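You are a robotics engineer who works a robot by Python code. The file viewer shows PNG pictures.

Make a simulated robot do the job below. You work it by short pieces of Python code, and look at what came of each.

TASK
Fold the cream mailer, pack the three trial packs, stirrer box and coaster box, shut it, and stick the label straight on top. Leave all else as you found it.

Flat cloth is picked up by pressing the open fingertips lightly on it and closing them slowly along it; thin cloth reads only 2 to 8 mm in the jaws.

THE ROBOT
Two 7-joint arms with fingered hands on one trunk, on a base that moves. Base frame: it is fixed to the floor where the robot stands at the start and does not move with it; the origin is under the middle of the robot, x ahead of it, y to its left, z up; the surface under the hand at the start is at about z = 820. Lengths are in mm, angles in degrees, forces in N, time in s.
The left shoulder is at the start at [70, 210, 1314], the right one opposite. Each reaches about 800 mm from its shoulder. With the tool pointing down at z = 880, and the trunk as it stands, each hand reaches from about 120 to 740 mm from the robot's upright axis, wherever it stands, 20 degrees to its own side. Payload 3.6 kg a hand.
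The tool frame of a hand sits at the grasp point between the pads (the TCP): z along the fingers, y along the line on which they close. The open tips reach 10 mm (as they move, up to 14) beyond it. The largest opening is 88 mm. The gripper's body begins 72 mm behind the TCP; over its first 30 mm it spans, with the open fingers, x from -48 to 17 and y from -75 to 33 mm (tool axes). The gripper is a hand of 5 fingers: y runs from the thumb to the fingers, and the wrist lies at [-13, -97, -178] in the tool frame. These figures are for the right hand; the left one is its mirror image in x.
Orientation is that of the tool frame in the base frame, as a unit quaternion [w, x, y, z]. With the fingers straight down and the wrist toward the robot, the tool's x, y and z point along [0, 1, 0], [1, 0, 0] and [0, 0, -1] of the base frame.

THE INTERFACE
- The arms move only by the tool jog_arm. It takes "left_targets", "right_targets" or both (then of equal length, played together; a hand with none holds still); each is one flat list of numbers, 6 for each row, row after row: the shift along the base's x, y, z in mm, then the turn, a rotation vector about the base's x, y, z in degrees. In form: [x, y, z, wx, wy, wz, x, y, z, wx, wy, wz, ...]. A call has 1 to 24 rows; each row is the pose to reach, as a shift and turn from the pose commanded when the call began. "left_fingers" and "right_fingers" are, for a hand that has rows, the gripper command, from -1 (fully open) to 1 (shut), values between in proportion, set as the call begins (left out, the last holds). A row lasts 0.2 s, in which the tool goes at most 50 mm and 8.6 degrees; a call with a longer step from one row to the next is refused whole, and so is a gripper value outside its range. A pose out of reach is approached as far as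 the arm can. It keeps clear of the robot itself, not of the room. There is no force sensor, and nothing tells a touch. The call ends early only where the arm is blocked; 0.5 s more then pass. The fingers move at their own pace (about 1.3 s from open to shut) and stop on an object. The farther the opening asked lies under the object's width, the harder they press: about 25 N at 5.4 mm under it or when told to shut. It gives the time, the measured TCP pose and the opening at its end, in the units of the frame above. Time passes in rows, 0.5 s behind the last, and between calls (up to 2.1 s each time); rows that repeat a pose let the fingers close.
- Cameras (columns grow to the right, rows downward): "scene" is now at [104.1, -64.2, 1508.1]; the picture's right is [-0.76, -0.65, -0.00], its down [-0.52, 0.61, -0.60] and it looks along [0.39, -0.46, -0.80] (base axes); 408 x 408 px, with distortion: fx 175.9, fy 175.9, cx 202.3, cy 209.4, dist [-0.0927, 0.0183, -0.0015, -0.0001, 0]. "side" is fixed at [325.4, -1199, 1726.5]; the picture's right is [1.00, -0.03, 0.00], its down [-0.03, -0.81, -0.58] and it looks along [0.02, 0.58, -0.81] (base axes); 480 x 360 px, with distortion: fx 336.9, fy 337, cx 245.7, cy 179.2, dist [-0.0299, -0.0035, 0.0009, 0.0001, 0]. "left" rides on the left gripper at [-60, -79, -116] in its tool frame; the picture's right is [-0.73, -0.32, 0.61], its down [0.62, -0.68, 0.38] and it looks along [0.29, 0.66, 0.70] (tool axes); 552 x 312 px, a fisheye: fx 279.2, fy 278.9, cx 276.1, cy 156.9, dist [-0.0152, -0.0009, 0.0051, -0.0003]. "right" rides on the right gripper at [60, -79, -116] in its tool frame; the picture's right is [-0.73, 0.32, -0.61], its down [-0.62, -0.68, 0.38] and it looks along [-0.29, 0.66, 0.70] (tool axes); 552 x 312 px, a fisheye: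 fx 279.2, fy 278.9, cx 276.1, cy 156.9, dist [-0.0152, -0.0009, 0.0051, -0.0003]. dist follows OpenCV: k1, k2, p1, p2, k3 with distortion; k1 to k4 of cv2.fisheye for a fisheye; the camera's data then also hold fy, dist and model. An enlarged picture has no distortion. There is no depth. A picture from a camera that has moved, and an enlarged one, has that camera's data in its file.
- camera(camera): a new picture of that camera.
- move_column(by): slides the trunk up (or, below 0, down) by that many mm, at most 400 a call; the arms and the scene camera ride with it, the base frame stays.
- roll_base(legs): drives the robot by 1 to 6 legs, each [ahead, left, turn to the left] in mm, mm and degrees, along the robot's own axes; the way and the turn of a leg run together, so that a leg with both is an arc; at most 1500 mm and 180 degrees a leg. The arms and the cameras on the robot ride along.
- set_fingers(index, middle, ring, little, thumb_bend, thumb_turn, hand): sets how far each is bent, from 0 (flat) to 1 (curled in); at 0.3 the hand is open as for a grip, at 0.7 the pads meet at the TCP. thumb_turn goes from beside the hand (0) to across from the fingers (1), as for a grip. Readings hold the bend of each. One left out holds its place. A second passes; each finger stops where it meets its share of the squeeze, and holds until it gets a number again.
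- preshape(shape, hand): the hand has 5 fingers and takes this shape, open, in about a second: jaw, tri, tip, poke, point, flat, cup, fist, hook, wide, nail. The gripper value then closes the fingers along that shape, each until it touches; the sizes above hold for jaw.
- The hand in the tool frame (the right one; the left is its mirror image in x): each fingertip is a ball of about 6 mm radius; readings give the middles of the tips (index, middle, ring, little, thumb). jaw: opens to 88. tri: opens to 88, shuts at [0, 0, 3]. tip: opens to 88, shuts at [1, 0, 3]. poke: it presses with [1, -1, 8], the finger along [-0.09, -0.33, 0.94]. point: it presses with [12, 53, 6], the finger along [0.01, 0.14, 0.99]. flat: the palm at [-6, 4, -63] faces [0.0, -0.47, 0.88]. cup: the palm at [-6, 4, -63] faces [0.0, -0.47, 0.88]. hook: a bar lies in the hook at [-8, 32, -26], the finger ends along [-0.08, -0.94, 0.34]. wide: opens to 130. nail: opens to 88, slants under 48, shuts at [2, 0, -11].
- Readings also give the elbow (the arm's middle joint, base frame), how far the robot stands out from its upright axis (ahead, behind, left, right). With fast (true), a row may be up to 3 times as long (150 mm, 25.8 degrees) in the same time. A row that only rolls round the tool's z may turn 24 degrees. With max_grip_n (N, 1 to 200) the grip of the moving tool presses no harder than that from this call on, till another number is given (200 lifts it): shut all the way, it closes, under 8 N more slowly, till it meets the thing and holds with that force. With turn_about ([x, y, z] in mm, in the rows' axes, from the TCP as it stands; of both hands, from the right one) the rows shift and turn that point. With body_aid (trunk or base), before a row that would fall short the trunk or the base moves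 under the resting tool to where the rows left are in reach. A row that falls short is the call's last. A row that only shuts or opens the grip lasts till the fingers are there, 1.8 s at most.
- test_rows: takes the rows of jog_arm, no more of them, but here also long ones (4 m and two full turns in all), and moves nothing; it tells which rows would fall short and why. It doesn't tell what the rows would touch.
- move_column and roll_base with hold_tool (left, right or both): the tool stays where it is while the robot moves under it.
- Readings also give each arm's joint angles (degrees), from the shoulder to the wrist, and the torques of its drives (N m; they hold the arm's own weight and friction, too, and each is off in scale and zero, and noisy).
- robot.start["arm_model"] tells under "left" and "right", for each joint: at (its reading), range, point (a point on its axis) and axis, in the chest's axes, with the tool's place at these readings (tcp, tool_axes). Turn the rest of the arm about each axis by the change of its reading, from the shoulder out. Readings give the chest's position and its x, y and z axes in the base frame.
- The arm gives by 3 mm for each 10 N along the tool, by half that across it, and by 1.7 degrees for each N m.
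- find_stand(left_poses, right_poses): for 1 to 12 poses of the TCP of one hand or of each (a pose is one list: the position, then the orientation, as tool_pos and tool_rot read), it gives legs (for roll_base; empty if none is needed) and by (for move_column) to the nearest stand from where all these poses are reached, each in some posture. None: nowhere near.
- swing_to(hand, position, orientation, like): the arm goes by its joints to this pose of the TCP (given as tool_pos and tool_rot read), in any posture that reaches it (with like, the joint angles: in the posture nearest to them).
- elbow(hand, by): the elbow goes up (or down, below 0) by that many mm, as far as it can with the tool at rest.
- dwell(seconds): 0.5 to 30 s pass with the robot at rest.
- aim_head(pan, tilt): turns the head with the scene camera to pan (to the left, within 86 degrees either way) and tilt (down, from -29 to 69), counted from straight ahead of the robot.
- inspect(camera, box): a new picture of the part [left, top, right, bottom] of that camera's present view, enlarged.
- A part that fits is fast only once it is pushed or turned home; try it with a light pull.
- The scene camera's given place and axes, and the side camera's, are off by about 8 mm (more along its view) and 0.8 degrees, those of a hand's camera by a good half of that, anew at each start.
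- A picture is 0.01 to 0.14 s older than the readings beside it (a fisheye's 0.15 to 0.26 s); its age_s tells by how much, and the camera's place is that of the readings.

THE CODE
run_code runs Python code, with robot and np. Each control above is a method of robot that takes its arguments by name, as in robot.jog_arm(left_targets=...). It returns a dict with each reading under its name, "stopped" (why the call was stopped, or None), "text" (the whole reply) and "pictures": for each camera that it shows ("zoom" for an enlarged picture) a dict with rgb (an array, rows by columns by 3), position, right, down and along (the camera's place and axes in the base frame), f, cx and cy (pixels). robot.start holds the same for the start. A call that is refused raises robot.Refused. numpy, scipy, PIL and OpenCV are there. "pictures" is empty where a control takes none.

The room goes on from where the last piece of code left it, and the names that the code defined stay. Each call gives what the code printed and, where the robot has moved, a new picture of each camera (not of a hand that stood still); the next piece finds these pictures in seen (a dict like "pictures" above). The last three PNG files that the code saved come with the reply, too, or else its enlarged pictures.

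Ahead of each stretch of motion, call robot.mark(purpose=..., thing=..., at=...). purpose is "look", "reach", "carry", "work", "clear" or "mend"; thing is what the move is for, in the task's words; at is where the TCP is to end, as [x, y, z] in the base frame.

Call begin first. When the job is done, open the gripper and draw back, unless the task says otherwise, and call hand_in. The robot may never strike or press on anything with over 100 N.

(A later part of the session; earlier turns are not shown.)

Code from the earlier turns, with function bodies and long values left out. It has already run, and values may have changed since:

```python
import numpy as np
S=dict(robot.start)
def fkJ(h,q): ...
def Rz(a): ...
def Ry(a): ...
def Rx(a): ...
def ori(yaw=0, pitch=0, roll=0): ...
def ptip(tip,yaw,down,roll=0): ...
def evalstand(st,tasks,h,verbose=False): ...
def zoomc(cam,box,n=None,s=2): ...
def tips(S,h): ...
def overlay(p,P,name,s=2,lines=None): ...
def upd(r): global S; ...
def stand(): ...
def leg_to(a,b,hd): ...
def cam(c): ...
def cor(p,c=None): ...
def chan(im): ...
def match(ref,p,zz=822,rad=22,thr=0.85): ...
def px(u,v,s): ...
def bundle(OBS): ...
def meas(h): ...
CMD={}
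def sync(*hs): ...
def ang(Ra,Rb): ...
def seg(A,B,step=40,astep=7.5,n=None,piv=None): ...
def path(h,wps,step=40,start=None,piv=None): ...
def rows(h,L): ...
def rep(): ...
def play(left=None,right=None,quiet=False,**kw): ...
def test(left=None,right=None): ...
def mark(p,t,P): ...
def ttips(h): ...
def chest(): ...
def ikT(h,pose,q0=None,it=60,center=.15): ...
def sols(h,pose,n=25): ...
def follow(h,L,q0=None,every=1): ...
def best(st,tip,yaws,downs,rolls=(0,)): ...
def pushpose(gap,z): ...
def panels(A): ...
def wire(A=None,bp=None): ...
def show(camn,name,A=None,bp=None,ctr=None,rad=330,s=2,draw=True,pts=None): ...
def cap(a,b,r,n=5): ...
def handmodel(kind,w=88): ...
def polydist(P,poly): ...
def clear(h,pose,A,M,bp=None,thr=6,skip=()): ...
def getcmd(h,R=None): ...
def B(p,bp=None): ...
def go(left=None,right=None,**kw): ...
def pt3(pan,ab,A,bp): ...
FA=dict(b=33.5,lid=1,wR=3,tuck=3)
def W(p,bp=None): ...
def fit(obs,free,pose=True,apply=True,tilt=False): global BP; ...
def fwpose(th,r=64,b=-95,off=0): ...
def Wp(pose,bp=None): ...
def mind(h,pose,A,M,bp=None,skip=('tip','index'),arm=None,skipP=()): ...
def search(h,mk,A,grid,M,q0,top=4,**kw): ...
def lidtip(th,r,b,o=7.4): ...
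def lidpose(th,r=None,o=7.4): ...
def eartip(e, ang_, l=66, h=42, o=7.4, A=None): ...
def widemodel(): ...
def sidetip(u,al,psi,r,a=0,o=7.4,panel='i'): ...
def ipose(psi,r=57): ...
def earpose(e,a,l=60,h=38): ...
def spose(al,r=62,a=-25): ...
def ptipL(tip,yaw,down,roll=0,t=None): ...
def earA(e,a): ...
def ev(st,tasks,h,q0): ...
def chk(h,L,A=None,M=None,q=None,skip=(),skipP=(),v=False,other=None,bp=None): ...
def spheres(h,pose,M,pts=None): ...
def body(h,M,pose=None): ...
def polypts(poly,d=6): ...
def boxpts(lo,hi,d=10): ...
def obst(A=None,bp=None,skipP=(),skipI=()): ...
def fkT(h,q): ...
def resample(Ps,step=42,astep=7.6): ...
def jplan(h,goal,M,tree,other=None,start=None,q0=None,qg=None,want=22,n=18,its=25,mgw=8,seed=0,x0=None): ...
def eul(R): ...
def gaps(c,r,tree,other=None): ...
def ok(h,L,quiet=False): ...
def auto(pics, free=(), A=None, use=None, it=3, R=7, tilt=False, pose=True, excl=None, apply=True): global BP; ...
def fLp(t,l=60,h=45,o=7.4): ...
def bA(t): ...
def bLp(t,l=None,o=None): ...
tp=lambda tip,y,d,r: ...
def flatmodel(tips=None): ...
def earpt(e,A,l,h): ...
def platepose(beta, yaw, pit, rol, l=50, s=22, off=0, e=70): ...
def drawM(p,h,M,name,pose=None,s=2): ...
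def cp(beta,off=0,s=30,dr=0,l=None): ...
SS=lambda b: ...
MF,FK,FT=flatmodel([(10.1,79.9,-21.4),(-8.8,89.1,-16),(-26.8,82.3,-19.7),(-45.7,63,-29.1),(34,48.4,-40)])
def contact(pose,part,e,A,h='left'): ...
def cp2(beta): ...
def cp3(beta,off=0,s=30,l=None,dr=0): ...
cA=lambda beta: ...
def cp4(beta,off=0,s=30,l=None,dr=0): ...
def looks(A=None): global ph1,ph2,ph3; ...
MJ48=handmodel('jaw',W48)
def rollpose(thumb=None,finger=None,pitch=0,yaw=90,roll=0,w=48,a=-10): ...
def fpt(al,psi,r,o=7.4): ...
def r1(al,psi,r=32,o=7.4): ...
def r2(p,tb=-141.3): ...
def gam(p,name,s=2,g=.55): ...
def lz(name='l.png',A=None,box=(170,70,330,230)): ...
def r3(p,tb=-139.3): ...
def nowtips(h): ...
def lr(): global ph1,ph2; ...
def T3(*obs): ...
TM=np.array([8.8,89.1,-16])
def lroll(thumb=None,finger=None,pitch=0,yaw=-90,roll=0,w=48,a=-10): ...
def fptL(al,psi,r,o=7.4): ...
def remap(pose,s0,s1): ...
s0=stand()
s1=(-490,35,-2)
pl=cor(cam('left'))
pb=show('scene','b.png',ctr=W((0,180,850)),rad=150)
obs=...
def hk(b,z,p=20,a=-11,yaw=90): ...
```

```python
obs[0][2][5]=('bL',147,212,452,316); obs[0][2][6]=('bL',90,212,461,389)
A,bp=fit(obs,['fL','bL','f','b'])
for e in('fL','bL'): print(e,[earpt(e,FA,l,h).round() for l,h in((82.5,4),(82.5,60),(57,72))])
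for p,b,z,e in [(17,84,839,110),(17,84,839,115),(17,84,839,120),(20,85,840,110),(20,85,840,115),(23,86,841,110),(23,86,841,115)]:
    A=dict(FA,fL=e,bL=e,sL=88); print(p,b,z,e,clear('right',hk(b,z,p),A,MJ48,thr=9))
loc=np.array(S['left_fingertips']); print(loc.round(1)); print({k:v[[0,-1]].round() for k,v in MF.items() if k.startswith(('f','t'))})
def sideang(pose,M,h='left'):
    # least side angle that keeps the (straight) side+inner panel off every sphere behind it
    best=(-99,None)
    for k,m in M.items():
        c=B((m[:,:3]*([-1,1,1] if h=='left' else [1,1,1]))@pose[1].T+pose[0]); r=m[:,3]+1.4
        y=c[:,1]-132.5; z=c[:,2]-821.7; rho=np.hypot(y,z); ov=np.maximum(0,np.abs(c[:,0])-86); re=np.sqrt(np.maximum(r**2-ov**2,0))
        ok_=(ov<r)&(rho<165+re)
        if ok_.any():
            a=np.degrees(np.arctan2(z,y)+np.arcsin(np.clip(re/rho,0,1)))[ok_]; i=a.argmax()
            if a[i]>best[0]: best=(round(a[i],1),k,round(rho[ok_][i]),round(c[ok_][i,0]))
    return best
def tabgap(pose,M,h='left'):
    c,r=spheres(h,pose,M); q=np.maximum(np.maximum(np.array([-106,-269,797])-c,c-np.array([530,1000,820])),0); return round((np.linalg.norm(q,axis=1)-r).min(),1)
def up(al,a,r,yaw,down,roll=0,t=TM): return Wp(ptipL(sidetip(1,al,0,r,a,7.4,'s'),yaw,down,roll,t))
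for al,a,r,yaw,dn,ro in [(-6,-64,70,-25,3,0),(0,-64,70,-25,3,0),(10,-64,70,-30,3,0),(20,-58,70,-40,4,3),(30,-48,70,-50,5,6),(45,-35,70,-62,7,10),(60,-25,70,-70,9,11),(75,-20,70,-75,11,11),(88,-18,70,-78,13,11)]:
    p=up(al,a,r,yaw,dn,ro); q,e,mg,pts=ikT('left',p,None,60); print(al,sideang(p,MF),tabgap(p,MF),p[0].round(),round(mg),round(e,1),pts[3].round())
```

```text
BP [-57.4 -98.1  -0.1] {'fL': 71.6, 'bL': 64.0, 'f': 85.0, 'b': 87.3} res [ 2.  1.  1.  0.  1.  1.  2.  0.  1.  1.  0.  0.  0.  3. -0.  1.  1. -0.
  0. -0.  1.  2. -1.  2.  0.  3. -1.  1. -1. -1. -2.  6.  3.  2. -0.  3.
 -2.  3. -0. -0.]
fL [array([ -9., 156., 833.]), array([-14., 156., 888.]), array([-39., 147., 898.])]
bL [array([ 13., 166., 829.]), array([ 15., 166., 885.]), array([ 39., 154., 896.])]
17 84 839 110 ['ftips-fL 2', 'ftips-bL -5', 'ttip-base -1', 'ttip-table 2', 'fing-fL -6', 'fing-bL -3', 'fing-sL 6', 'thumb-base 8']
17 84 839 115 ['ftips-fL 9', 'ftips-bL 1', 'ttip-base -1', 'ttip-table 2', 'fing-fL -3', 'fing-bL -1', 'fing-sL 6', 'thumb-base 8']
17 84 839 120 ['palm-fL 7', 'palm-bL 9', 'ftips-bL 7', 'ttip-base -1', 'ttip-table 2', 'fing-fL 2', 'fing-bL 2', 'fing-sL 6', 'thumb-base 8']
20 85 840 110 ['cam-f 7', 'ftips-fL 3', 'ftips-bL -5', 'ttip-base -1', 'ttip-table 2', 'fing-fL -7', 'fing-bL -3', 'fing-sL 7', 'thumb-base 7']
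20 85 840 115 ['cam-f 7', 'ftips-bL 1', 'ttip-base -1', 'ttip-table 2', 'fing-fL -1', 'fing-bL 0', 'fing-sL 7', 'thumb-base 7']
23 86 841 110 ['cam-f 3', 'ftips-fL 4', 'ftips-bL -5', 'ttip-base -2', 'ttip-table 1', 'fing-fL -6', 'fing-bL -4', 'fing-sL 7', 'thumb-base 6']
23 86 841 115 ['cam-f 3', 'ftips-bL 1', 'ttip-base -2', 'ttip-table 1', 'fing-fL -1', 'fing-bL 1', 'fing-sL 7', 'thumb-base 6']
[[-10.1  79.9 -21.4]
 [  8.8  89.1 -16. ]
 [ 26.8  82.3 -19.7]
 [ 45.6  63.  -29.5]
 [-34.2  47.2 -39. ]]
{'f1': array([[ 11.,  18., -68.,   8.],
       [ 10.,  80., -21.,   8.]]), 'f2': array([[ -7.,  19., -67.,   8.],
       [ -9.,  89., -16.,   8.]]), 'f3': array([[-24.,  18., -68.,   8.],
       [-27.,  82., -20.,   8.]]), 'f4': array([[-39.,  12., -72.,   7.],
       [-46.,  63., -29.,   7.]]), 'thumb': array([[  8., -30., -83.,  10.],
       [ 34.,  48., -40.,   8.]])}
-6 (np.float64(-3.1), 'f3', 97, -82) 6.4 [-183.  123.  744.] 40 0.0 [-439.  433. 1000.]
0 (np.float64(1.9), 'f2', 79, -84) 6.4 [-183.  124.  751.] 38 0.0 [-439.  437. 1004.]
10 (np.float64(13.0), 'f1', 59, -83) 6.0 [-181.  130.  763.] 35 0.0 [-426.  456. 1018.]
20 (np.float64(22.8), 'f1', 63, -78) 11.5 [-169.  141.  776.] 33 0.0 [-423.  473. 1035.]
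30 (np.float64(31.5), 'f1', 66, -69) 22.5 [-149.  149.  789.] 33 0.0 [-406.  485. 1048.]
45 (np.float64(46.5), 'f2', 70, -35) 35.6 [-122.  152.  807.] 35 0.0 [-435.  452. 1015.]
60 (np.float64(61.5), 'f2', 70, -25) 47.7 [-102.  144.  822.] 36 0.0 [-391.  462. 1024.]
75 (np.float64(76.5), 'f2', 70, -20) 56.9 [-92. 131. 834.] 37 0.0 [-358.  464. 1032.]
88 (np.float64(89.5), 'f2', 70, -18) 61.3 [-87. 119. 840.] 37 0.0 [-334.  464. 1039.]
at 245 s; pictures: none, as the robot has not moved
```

```python
def lp(z,a=-15,b=252,yaw=-50,dn=30): return Wp(ptipL((a,b,z),yaw,dn,0,TM))
LL=path('left',[(*lp(845),35),(*lp(829),10),(*lp(825.5),4)])
RR=path('right',[(*hk(157,928,18,-10,86),38),(*hk(157,885,18,-10),25),(*hk(157,855,18,-10),16)])
print(len(LL),len(RR)); print(LL[-1][0].round(),eul(LL[-1][1]))
chk('left',LL,M=MF,skip=('f2',)); chk('right',RR,M=MJ48,other=body('left',MF,LL[-1]))
print(ok('left',LL),ok('right',RR))
```

```text
6 8
[-134.  215.  799.] [-50.   7.   0.]
 margin [22, 22, 22, 24, 25, 26] 
 clear [79, 48, 17, 9, 1, -3]   
 q [  3.  64. -50. 118.  38. -25.   5.] elb [-376.  511. 1089.]
 margin [11, 17, 23, 29, 32, 35, 37, 40] 
 clear [20, 27, 34, 28, 19, 14, 12, 12] 
 other [139, 126, 116, 109, 91, 75, 66, 58] 
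 q [ 43.  31. -73.  93. -86.  41. 124.] elb [-232. -314. 1050.]
True True
at 245 s; pictures: scene, side
```

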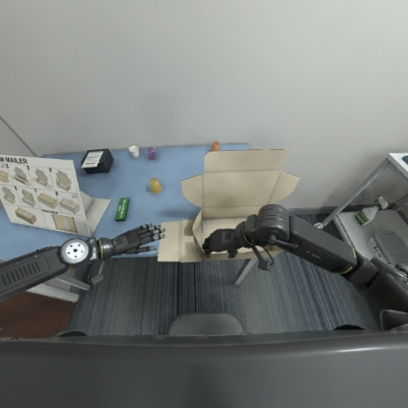

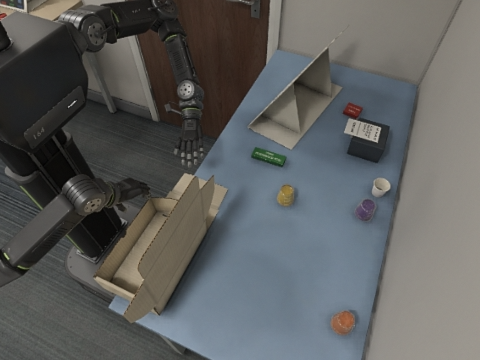

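```python
mark('reach','left ears of the mailer',RR[-1][0])
go(left=LL,right=RR)
print(B(ttips('left')).round(1)); print(B(ttips('right')).round(1))
pb=show('scene','b.png',ctr=W((0,170,850)),rad=150); gam(cam('left'),'a.png',2,.8); gam(cam('right'),'c.png',2,.7)
```

```text
left [-134.8  215.4  798.4] err [-0.8  0.7 -0.4] 0.4 w 80.6 q [  0.  63. -46. 118.  40. -25.   2.] elb [-384.  507. 1086.]
right [-67.8  61.4 857.1] err [-0.8  2.4  2.1] 0.2 w 47.0 q [  29.   24.  -52.   94. -100.   56.  124.] elb [-273. -287. 1001.]
[[-35.7 247.4 829.4]
 [-14.3 251.7 827.6]
 [ -6.9 269.7 828.5]
 [ -5.6 297.4 835.8]
 [-77.7 259.2 843. ]]
[[-1.710e+01  1.890e+02  8.628e+02]
 [-5.000e-01  1.892e+02  8.635e+02]
 [ 1.300e+01  1.874e+02  8.663e+02]
 [ 2.540e+01  1.861e+02  8.780e+02]
 [-1.090e+01  1.306e+02  8.454e+02]]
at 247 s; pictures: scene, right, left, side, b.png, a.png, c.png
```

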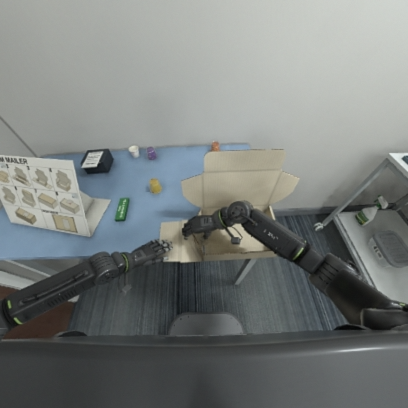

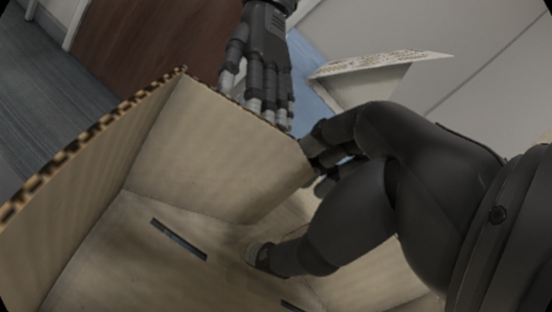

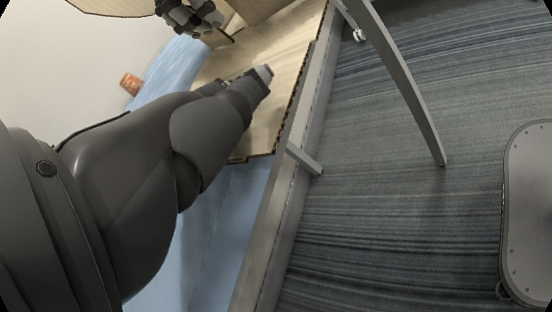

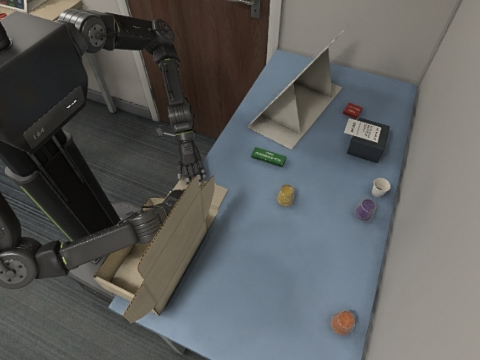

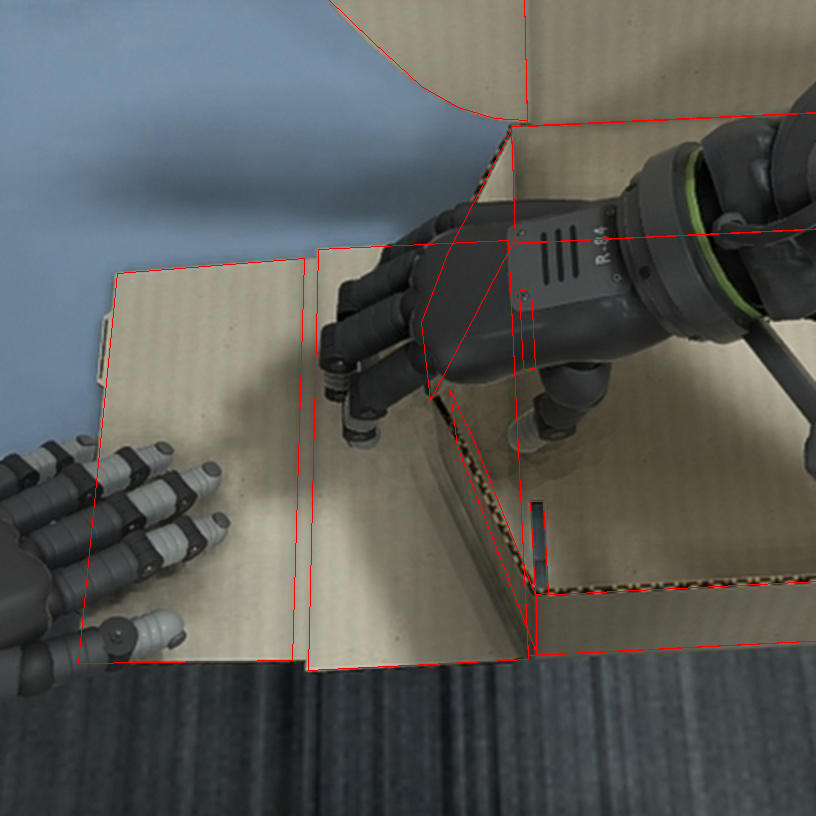

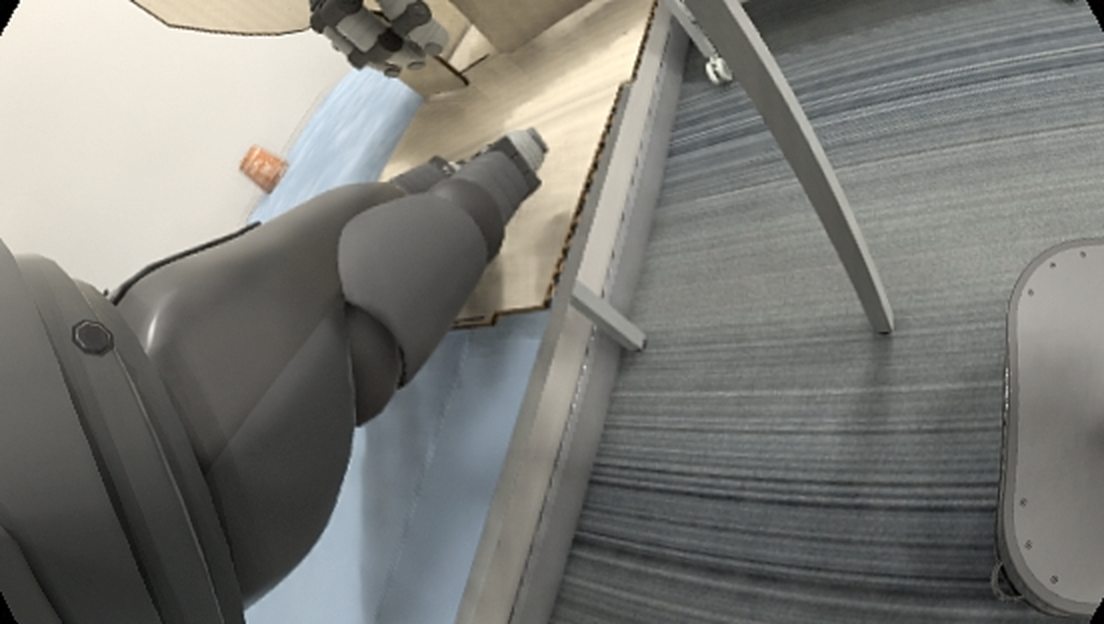

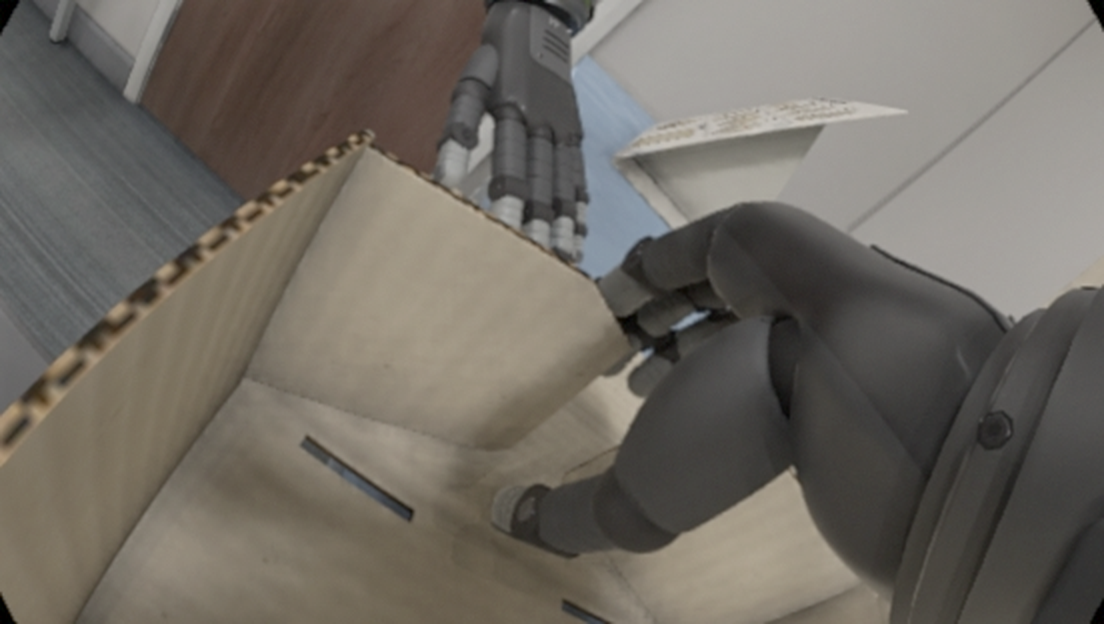

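```python
LL=[lp(823.5)]
RR=path('right',[(*hk(140,851,18,-9.5),12),(*hk(84,849,18,-9.5),14),(*hk(84,840,18,-9.5),5),(*hk(84,836,18,-9.5),4)])
mark('work','left ears of the mailer',RR[-1][0])
go(left=LL,right=RR)
print(B(ttips('left')).round(1)); print(B(ttips('right')).round(1)); print(S['right_bend'])
FA.update(fL=115,bL=115)
pb=show('scene','b.png',ctr=W((0,150,850)),rad=150); gam(cam('left'),'a.png',2,.8); gam(cam('right'),'c.png',2,.7)
```

```text
left [-134.2  213.3  797.6] err [-0.3 -1.4  0.8] 0.8 w 0.1 q [  0.  63. -46. 118.  40. -24.   2.] elb [-384.  507. 1086.]
right [-66.8 -16.7 842.3] err [-0.1 -2.6  6.3] 0.3 w 47.8 q [ 26.  33. -48.  93. -91.  58. 114.] elb [-297. -328. 1014.]
[[-36.2 245.2 828.3]
 [-14.8 250.1 827.2]
 [ -6.6 267.6 828.3]
 [ -5.2 295.4 835.5]
 [-77.4 257.3 842.5]]
[[-1.500e+01  1.104e+02  8.484e+02]
 [ 8.000e-01  1.112e+02  8.485e+02]
 [ 1.430e+01  1.094e+02  8.513e+02]
 [ 2.520e+01  1.071e+02  8.623e+02]
 [-8.900e+00  5.310e+01  8.313e+02]]
[0.48, 0.48, 0.48, 0.49, 0.5, 1.0]
at 250 s; pictures: scene, right, left, side, b.png, a.png, c.png
```

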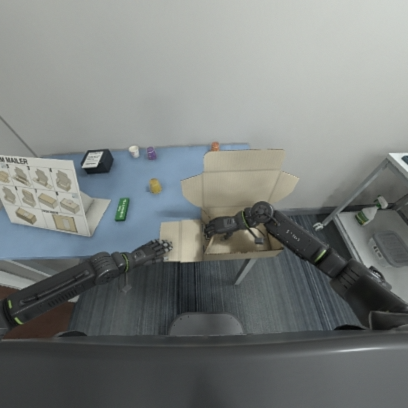

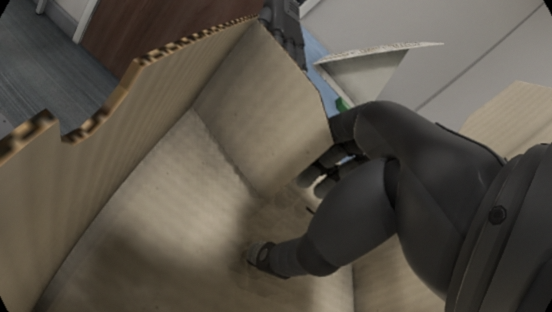

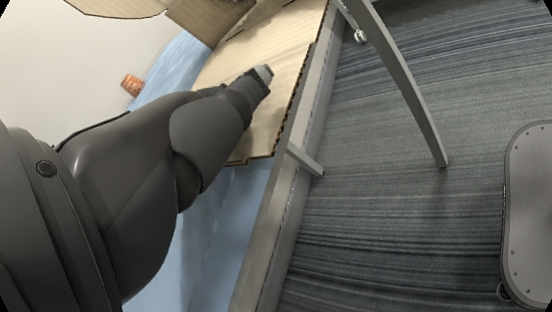

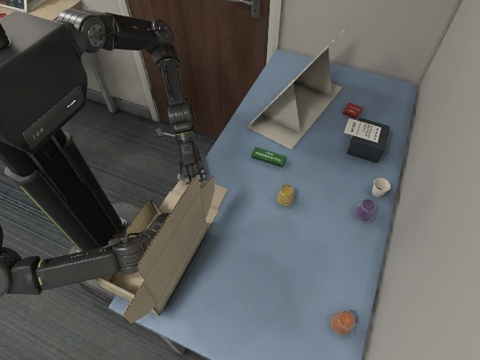

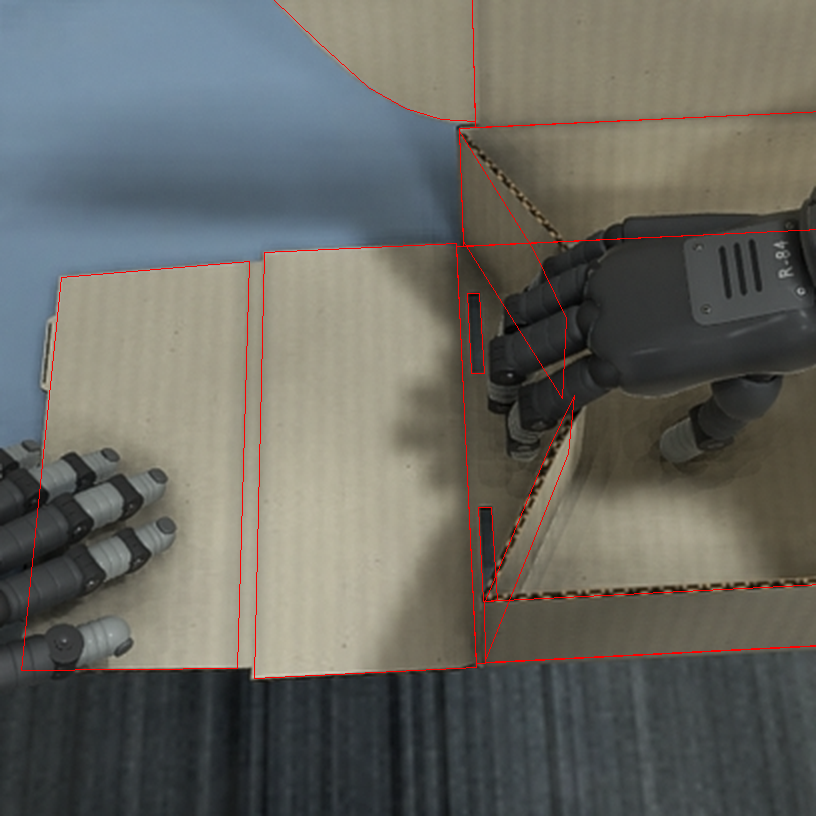

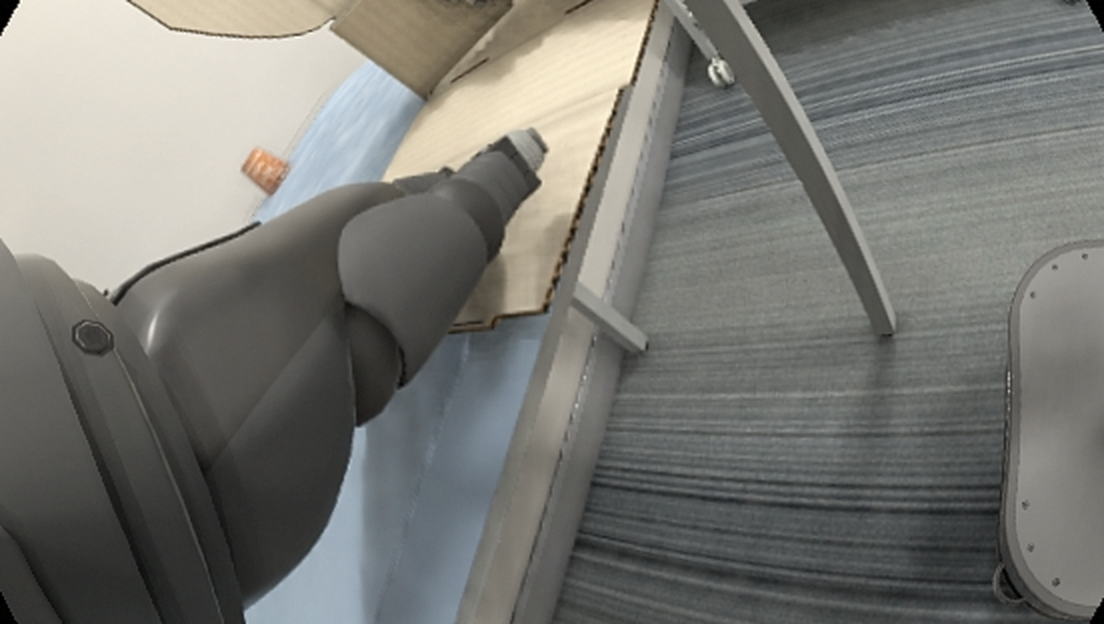

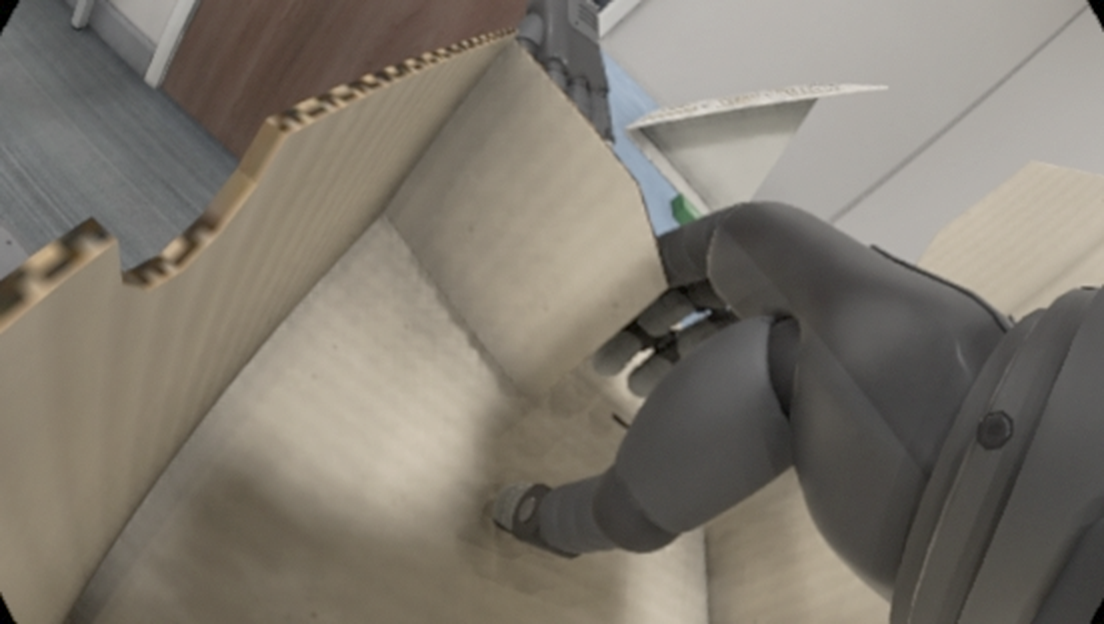

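```python
FA.update(fL=116,bL=127)
def tp_(tip,yaw,dn,ro=0): return Wp(ptipL(tip,yaw,dn,ro,TM))
L1=path('left',[(*tp_((-25,249,838),-47,27),20),(*tp_((-100,222,838),-30,10),35),(*tp_((-108,206,815),-25,4),28),(*tp_((-92,202,806),-25,3),28),(*up(-6,-65,70,-25,3),16)])
arc=[(0,-65,70,-25,3,0),(10,-65,70,-30,3,0),(20,-58,70,-37,4,3),(30,-48,70,-44,5,5),(40,-39,70,-51,6,7),(50,-31,70,-58,7,9),(60,-25,70,-65,9,10),(70,-20,70,-70,10,10),(80,-17,70,-74,12,10),(86,-16,70,-76,13,10),(90,-16,70,-77,13,10)]
L2=path('left',[up(*x) for x in arc],start=L1[-1])
print(len(L1),len(L2))
chk('left',L1,M=MF); print([tabgap(p,MF) for p in L1+L2]); print([sideang(p,MF)[0] for p in L2])
chk('left',L2,M=MF,skipP=('sL','iL'),other=body('right',MJ48))
```

```text
10 14
 margin [23, 21, 21, 22, 21, 20, 20, 24, 26, 29] 
 clear [7, 7, 8, 8, 13, 8, 12, 7, 6, 5]   
 q [-37.  13. -17. 103. -17.   7.  16.] elb [-572.  309.  989.]
[np.float64(10.2), np.float64(10.6), np.float64(13.3), np.float64(25.4), np.float64(44.0), np.float64(45.8), np.float64(50.4), np.float64(34.4), np.float64(20.9), np.float64(7.4), np.float64(7.4), np.float64(6.9), np.float64(7.4), np.float64(11.7), np.float64(22.5), np.float64(27.9), np.float64(32.4), np.float64(36.0), np.float64(40.0), np.float64(48.0), np.float64(54.6), np.float64(59.4), np.float64(61.2), np.float64(61.9)]
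[np.float64(1.9), np.float64(13.0), np.float64(18.3), np.float64(23.1), np.float64(32.8), np.float64(37.5), np.float64(41.8), np.float64(46.6), np.float64(51.5), np.float64(61.5), np.float64(71.5), np.float64(81.5), np.float64(87.5), np.float64(91.5)]
 margin [28, 30, 32, 33, 32, 32, 32, 32, 33, 34, 36, 36, 37, 37] 
 clear [7, 7, 7, 12, 22, 28, 32, 36, 40, 48, 47, 40, 35, 31] 
 other [92, 87, 83, 79, 70, 65, 60, 56, 52, 44, 33, 23, 16, 12] 
 q [  58.   56. -106.  107.   -7.    8.   48.] elb [-243.  478. 1135.]
at 250 s; pictures: none, as the robot has not moved
```

```python
mark('reach','left side of the mailer',L1[-1][0])
go(left=L1); t=B(ttips('left')); print(t.round(1))
if t[:3,2].max()<815:
    mark('work','left side of the mailer',L2[-1][0])
    go(left=L2); FA['sL']=91; print(B(ttips('left')).round(1)); print(B(ttips('right')).round(1))
pb=show('scene','b.png',ctr=W((0,120,870)),rad=170); gam(cam('left'),'a.png',2,.8); pc=show('side','c.png',ctr=W((0,100,890)),rad=220)
```

```text
left [-186.9  121.6  745.2] err [-2.5 -1.4  1.3] 0.2 w 80.5 q [-38.  13. -18. 104. -11.   6.  10.] elb [-570.  313.  992.]
right [-66.8 -16.2 842.2] err [-0.1 -2.2  6.2] 0.4 w 48.0 q [ 26.  33. -48.  93. -91.  58. 114.] elb [-293. -328. 1009.]
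[[ -84.1  186.9  806.2]
 [ -67.5  199.8  807.4]
 [ -66.6  219.3  807.3]
 [ -78.2  245.5  804.8]
 [-128.6  180.9  803.8]]
left [-89.2 116.1 840.5] err [-2.2  0.5  0.2] 0.2 w 80.5 q [  60.   56. -108.  108.    1.    7.   40.] elb [-242.  476. 1138.]
right [-68.2 -16.2 838.3] err [-1.5 -2.2  2.3] 0.3 w 35.7 q [ 26.  33. -48.  93. -91.  58. 113.] elb [-297. -329. 1009.]
[[-38.3 145.7 889.6]
 [-18.2 140.4 891.6]
 [ -2.5 151.  895.4]
 [ 11.5 175.6 899.8]
 [-69.5 179.  888.5]]
[[-15.7 102.9 841.7]
 [ -0.9 106.8 844.4]
 [ 13.1 105.7 846.4]
 [ 24.8 105.8 857.5]
 [-12.6  64.6 831.1]]
at 256 s; pictures: scene, right, left, side, b.png, a.png, c.png
```

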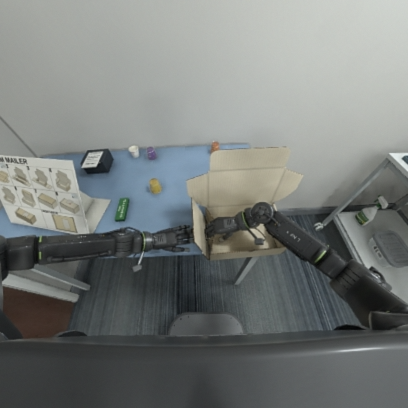

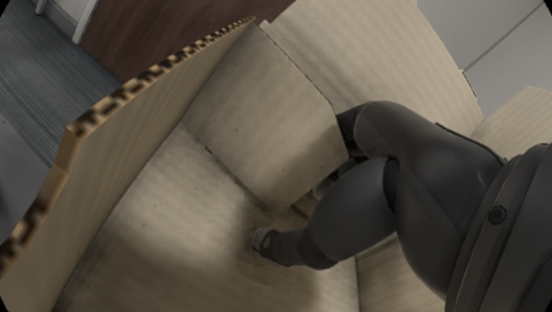

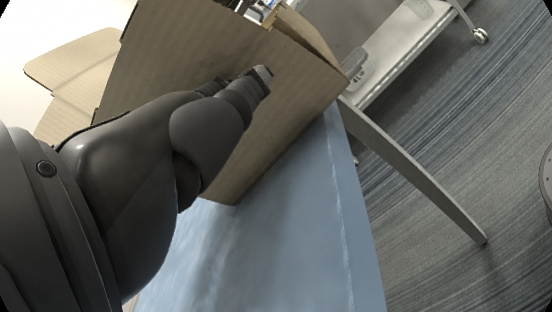

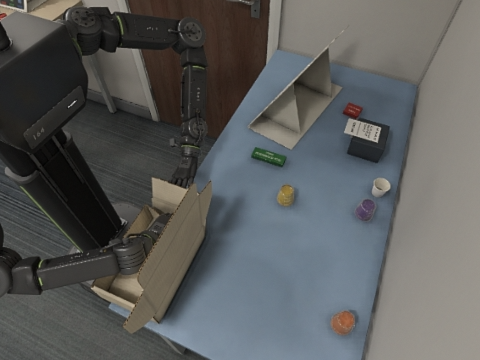

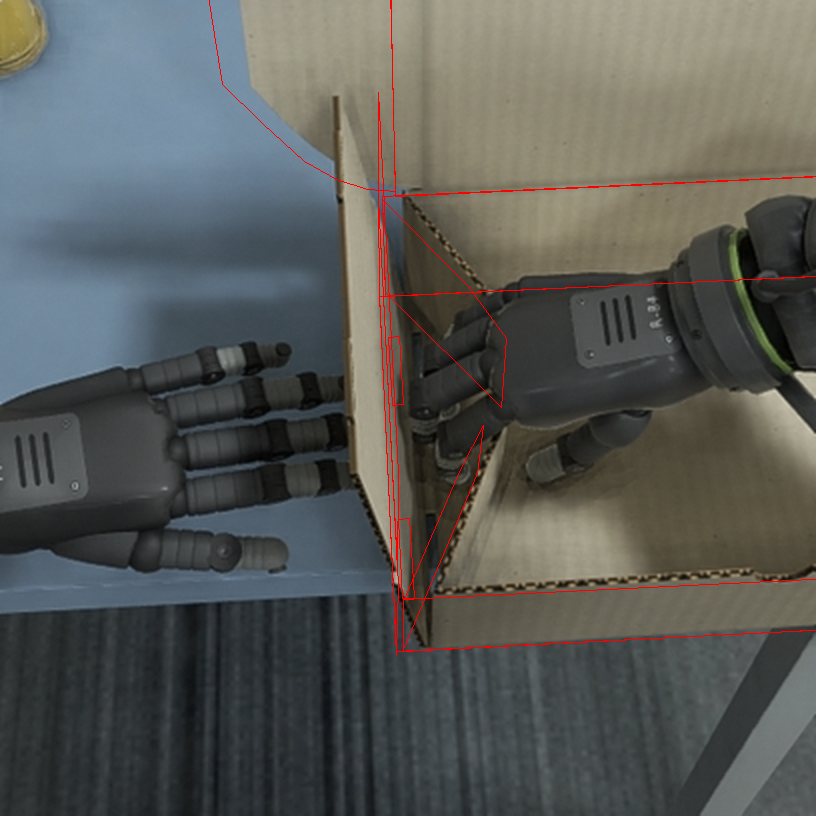

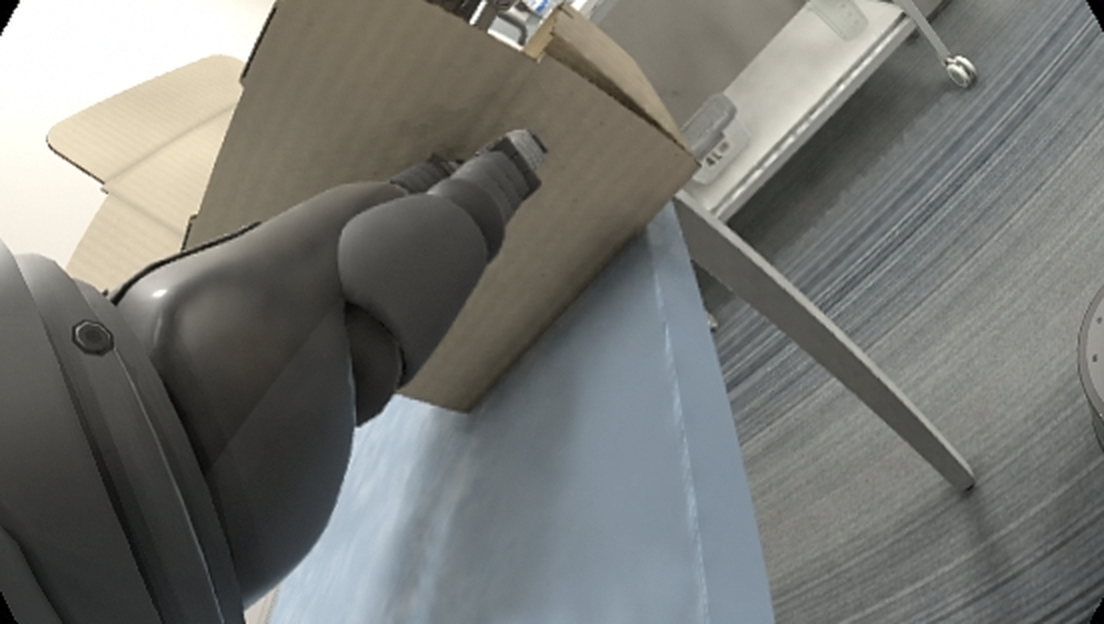

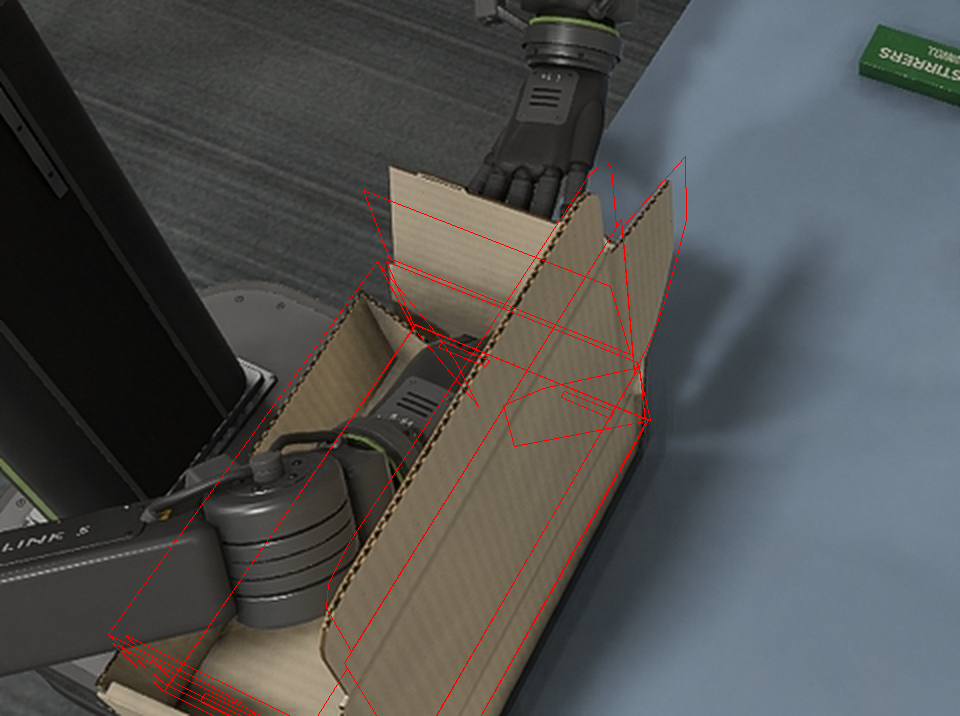

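```python
obs=[(pb,2,[('b',164.5,129.5,404,190),('f',-164.5,129.5,436,591),('sL',-88,132.5,429,648),('iL',81,293.5,336,96),('iL',-81,293.5,353,476),('sL',-88,211,396,584),('wL',239,192,251,86)]),
     (pc,2,[('f',-164.5,129.5,360,293),('iL',-81,293.5,389,167),('sL',-88,211,388,262),('wL',303,192,669,180),('f',-164.5,-129.5,98,689)])]
A,bp=fit(obs,['sL','iL','f','b'])
overlay(pb,None,'b.png',2,wire()); overlay(pc,None,'c.png',2,wire())
def lr1(al,psi=0,r=32,o=7.4):
    f=lambda v:float(np.interp(al,[44,90],v)); return Wp(lroll(finger=fptL(al,psi,r,o),pitch=f([56,58]),yaw=f([-70,-84])))
def lr2(p,tb=141.3): return Wp(lroll(thumb=(tb,np.interp(p,[0,58],[50,59])),pitch=p,yaw=-np.interp(p,[30,58],[90,84]),a=-13))
for al in (28,32,36,40,44,60,75,90):
    p=lr1(al); q,e,mg,pts=ikT('left',p,None,60); print(al,sideang(p,MJ48),tabgap(p,MJ48),'flat',sideang(p,MF),tabgap(p,MF),p[0].round(),round(mg),round(e,1),pts[3].round())
```

```text
BP [ -52.9 -112.8    1. ] {'sL': 78.4, 'iL': 2.5, 'f': 85.0, 'b': 88.1} res [  3.   2.   4.   1.   3.   0.  -2.   0.  -0.  -0.   0.  -0.   1.  -0.
   4.  -6.  -5.   4.   1.   1.   1.  -4.   1. -13.]
28 (np.float64(36.7), 'fing', 147, -25) -5.6 flat (np.float64(53.8), 'f2', 141, 4) -3.9 [-74. 142. 847.] 34 0.0 [-310.  470. 1057.]
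32 (np.float64(39.8), 'fing', 148, -25) 1.7 flat (np.float64(56.6), 'f2', 145, 4) 2.4 [-74. 138. 855.] 36 0.0 [-310.  472. 1060.]
36 (np.float64(42.9), 'fing', 149, -25) 8.7 flat (np.float64(59.5), 'f2', 148, 4) 8.7 [-74. 134. 862.] 37 0.0 [-310.  474. 1063.]
40 (np.float64(46.1), 'fing', 129, -20) 14.8 flat (np.float64(62.3), 'f2', 151, 4) 14.8 [-73. 129. 868.] 39 0.0 [-309.  475. 1065.]
44 (np.float64(49.7), 'fing', 130, -20) 20.8 flat (np.float64(65.0), 'f2', 154, 4) 20.8 [-73. 124. 875.] 40 0.0 [-309.  476. 1066.]
60 (np.float64(63.1), 'fing', 133, -19) 35.1 flat (np.float64(75.8), 'f2', 165, 3) 35.1 [-71. 101. 896.] 41 0.0 [-293.  471. 1069.]
75 (np.float64(75.9), 'ftips', 117, -15) 45.6 flat (np.float64(85.6), 'f2', 173, 2) 45.6 [-70.  74. 909.] 41 0.0 [-275.  459. 1067.]
90 (np.float64(90.3), 'ftips', 117, -15) 48.9 flat (np.float64(92.9), 'f1', 172, -19) 48.9 [-68.  45. 915.] 40 0.0 [-254.  439. 1062.]
at 256 s; pictures: b.png, c.png
```

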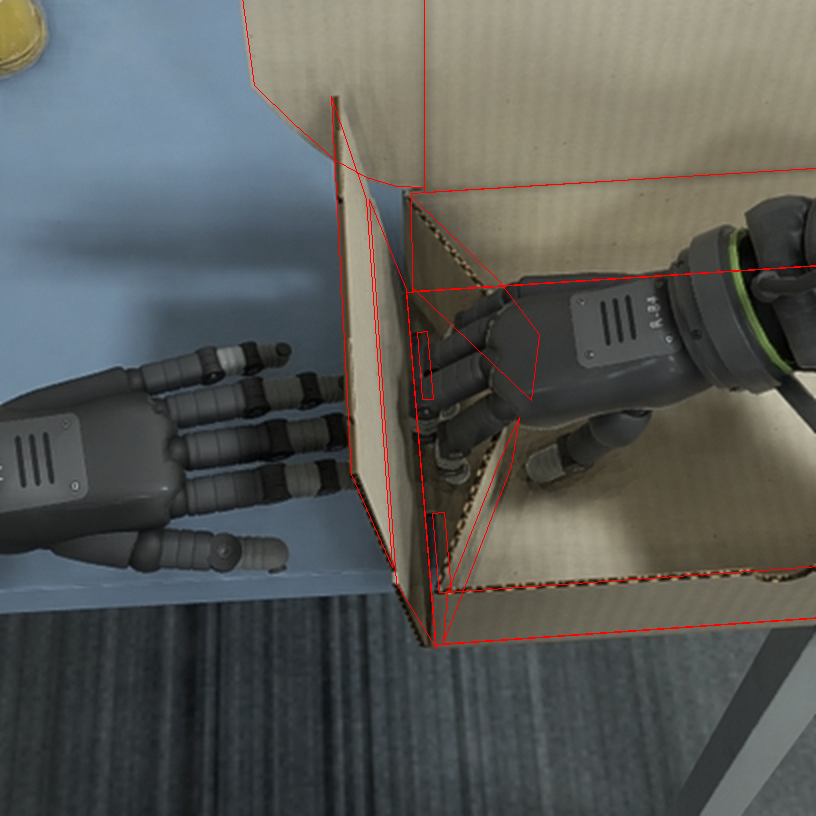

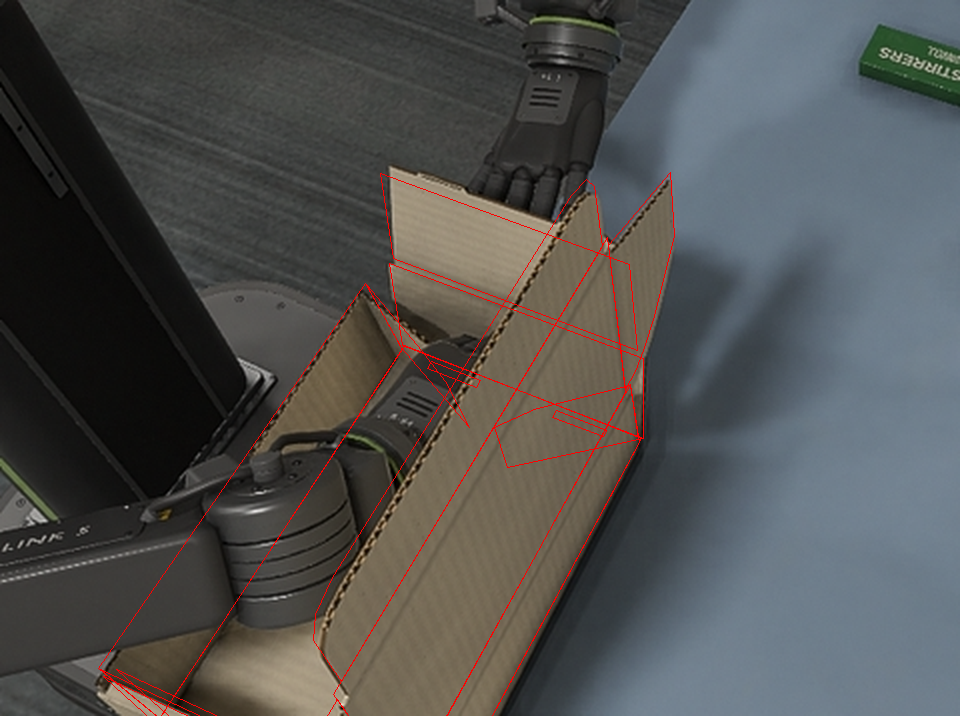

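```python
pb2=show('scene','a.png',rad=330,draw=False); pc2=show('side','b.png',rad=330,draw=False)
A,bp=fit(obs,['sL','iL'],apply=False,tilt=True)
overlay(pb2,None,'a.png',2,wire(A,bp)); overlay(pc2,None,'b.png',2,wire(A,bp))
```

```text
BP [ -53.5 -110.9    1.1   -3.7    0.4    1.5] {'sL': 78.3, 'iL': 1.0} res [  3.   2.   5.   1.   1.   1.  -2.   0.  -0.  -1.   0.  -0.   3.  -1.
   3.  -6.  -5.   4.   1.   0.  -0.  -2.   3. -10.]
at 256 s; pictures: a.png, b.png
```

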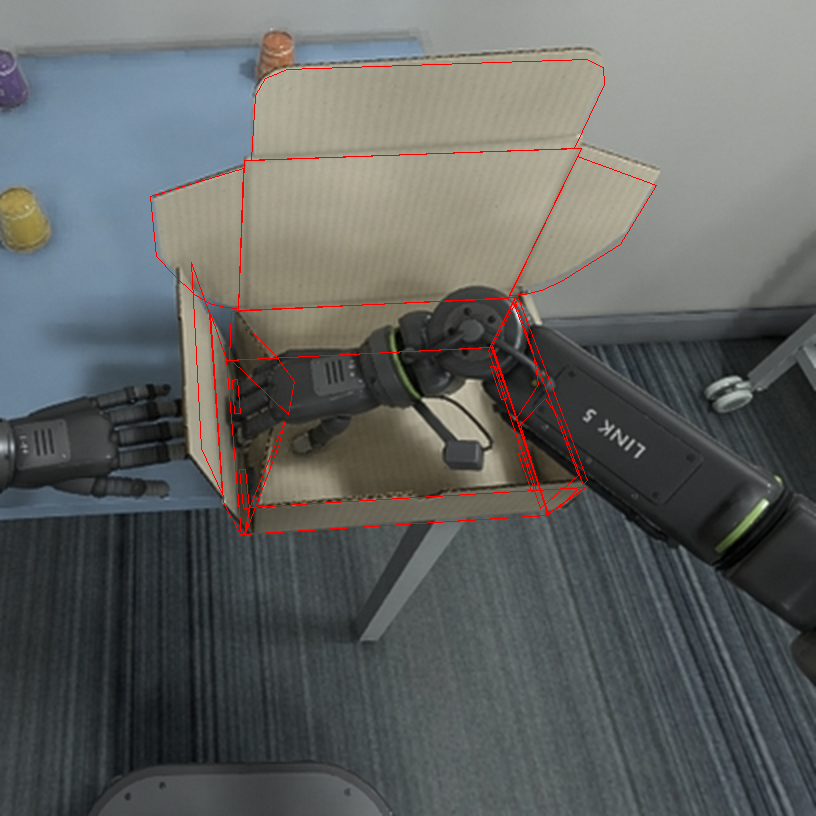

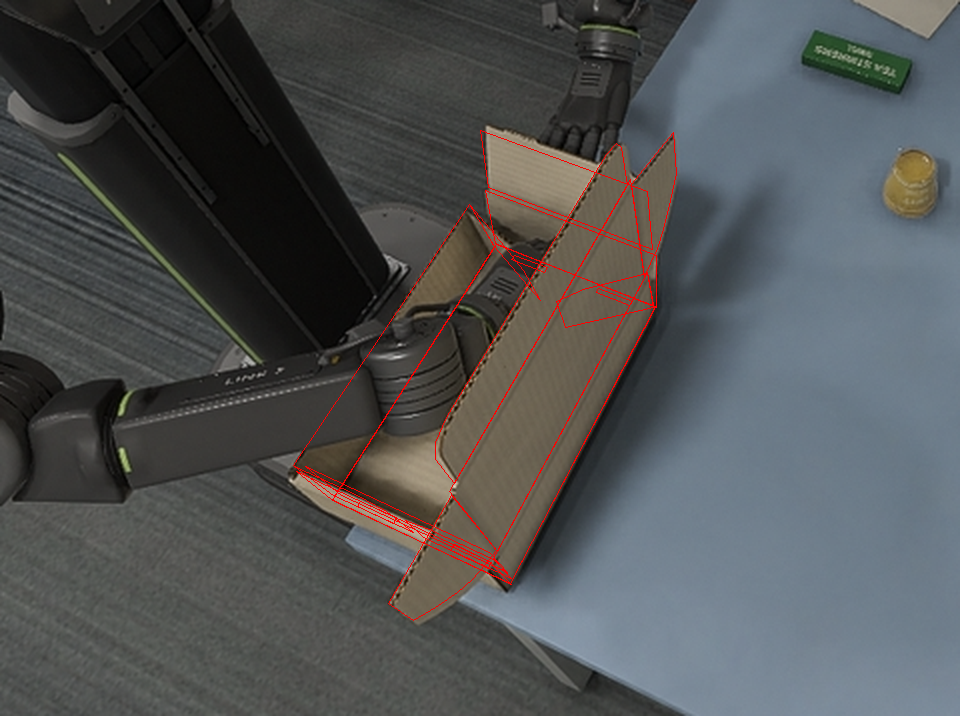

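```python
obs2=obs+[(pb2,2,[('wR',303,-192,659,171),('lid',334.5,-123.5,585,139),('lid',334.5,123.5,246,159),('wL',303,192,151,196),('f',-164.5,-129.5,584,481),('f',-164.5,129.5,252,502),('iL',81,293.5,178,268),('iL',-81,293.5,188,452),('sL',-88,132.5,247,533),('base',-86.5,-131,549,515)]),
 (pc2,2,[('wR',303,-192,392,603),('wL',303,192,673,137),('iL',-81,293.5,487,126),('f',-164.5,129.5,468,208),('f',-164.5,-129.5,289,476),('base',86.5,-132.5,508,591)])]
A,bp=fit(obs2,['sL','iL','f','b','lid'],apply=False,tilt=True)
overlay(pb2,None,'a.png',2,wire(A,bp)); overlay(pc2,None,'b.png',2,wire(A,bp))
pz=show('side','c.png',ctr=W((0,-130,860)),rad=130,draw=False)
```

```text
BP [-5.160e+01 -1.154e+02  1.500e+00 -1.600e+00  1.000e-01  7.000e-01] {'sL': 75.2, 'iL': -0.3, 'f': 85.4, 'b': 87.2, 'lid': -0.3} res [  6.   0.   9.  -1.   7.  -0. -11.   2.  -8.   1.  -0.  -0.   5.  -2.
   2.  -3.  -0.  -0.   1.   1.   1.  -1.   2.  -6.  -0.   5.  -2.   1.
  -1.  -0.   1.   0.   6.   0.   2.   3.   2.  -2.   2.  -0.   0.   2.
   5.  -5.  -1.   2.   1.  -2.  -1.  -0.   0.   0.   2.  -5.   1.  -3.]
at 256 s; pictures: a.png, b.png, c.png
```

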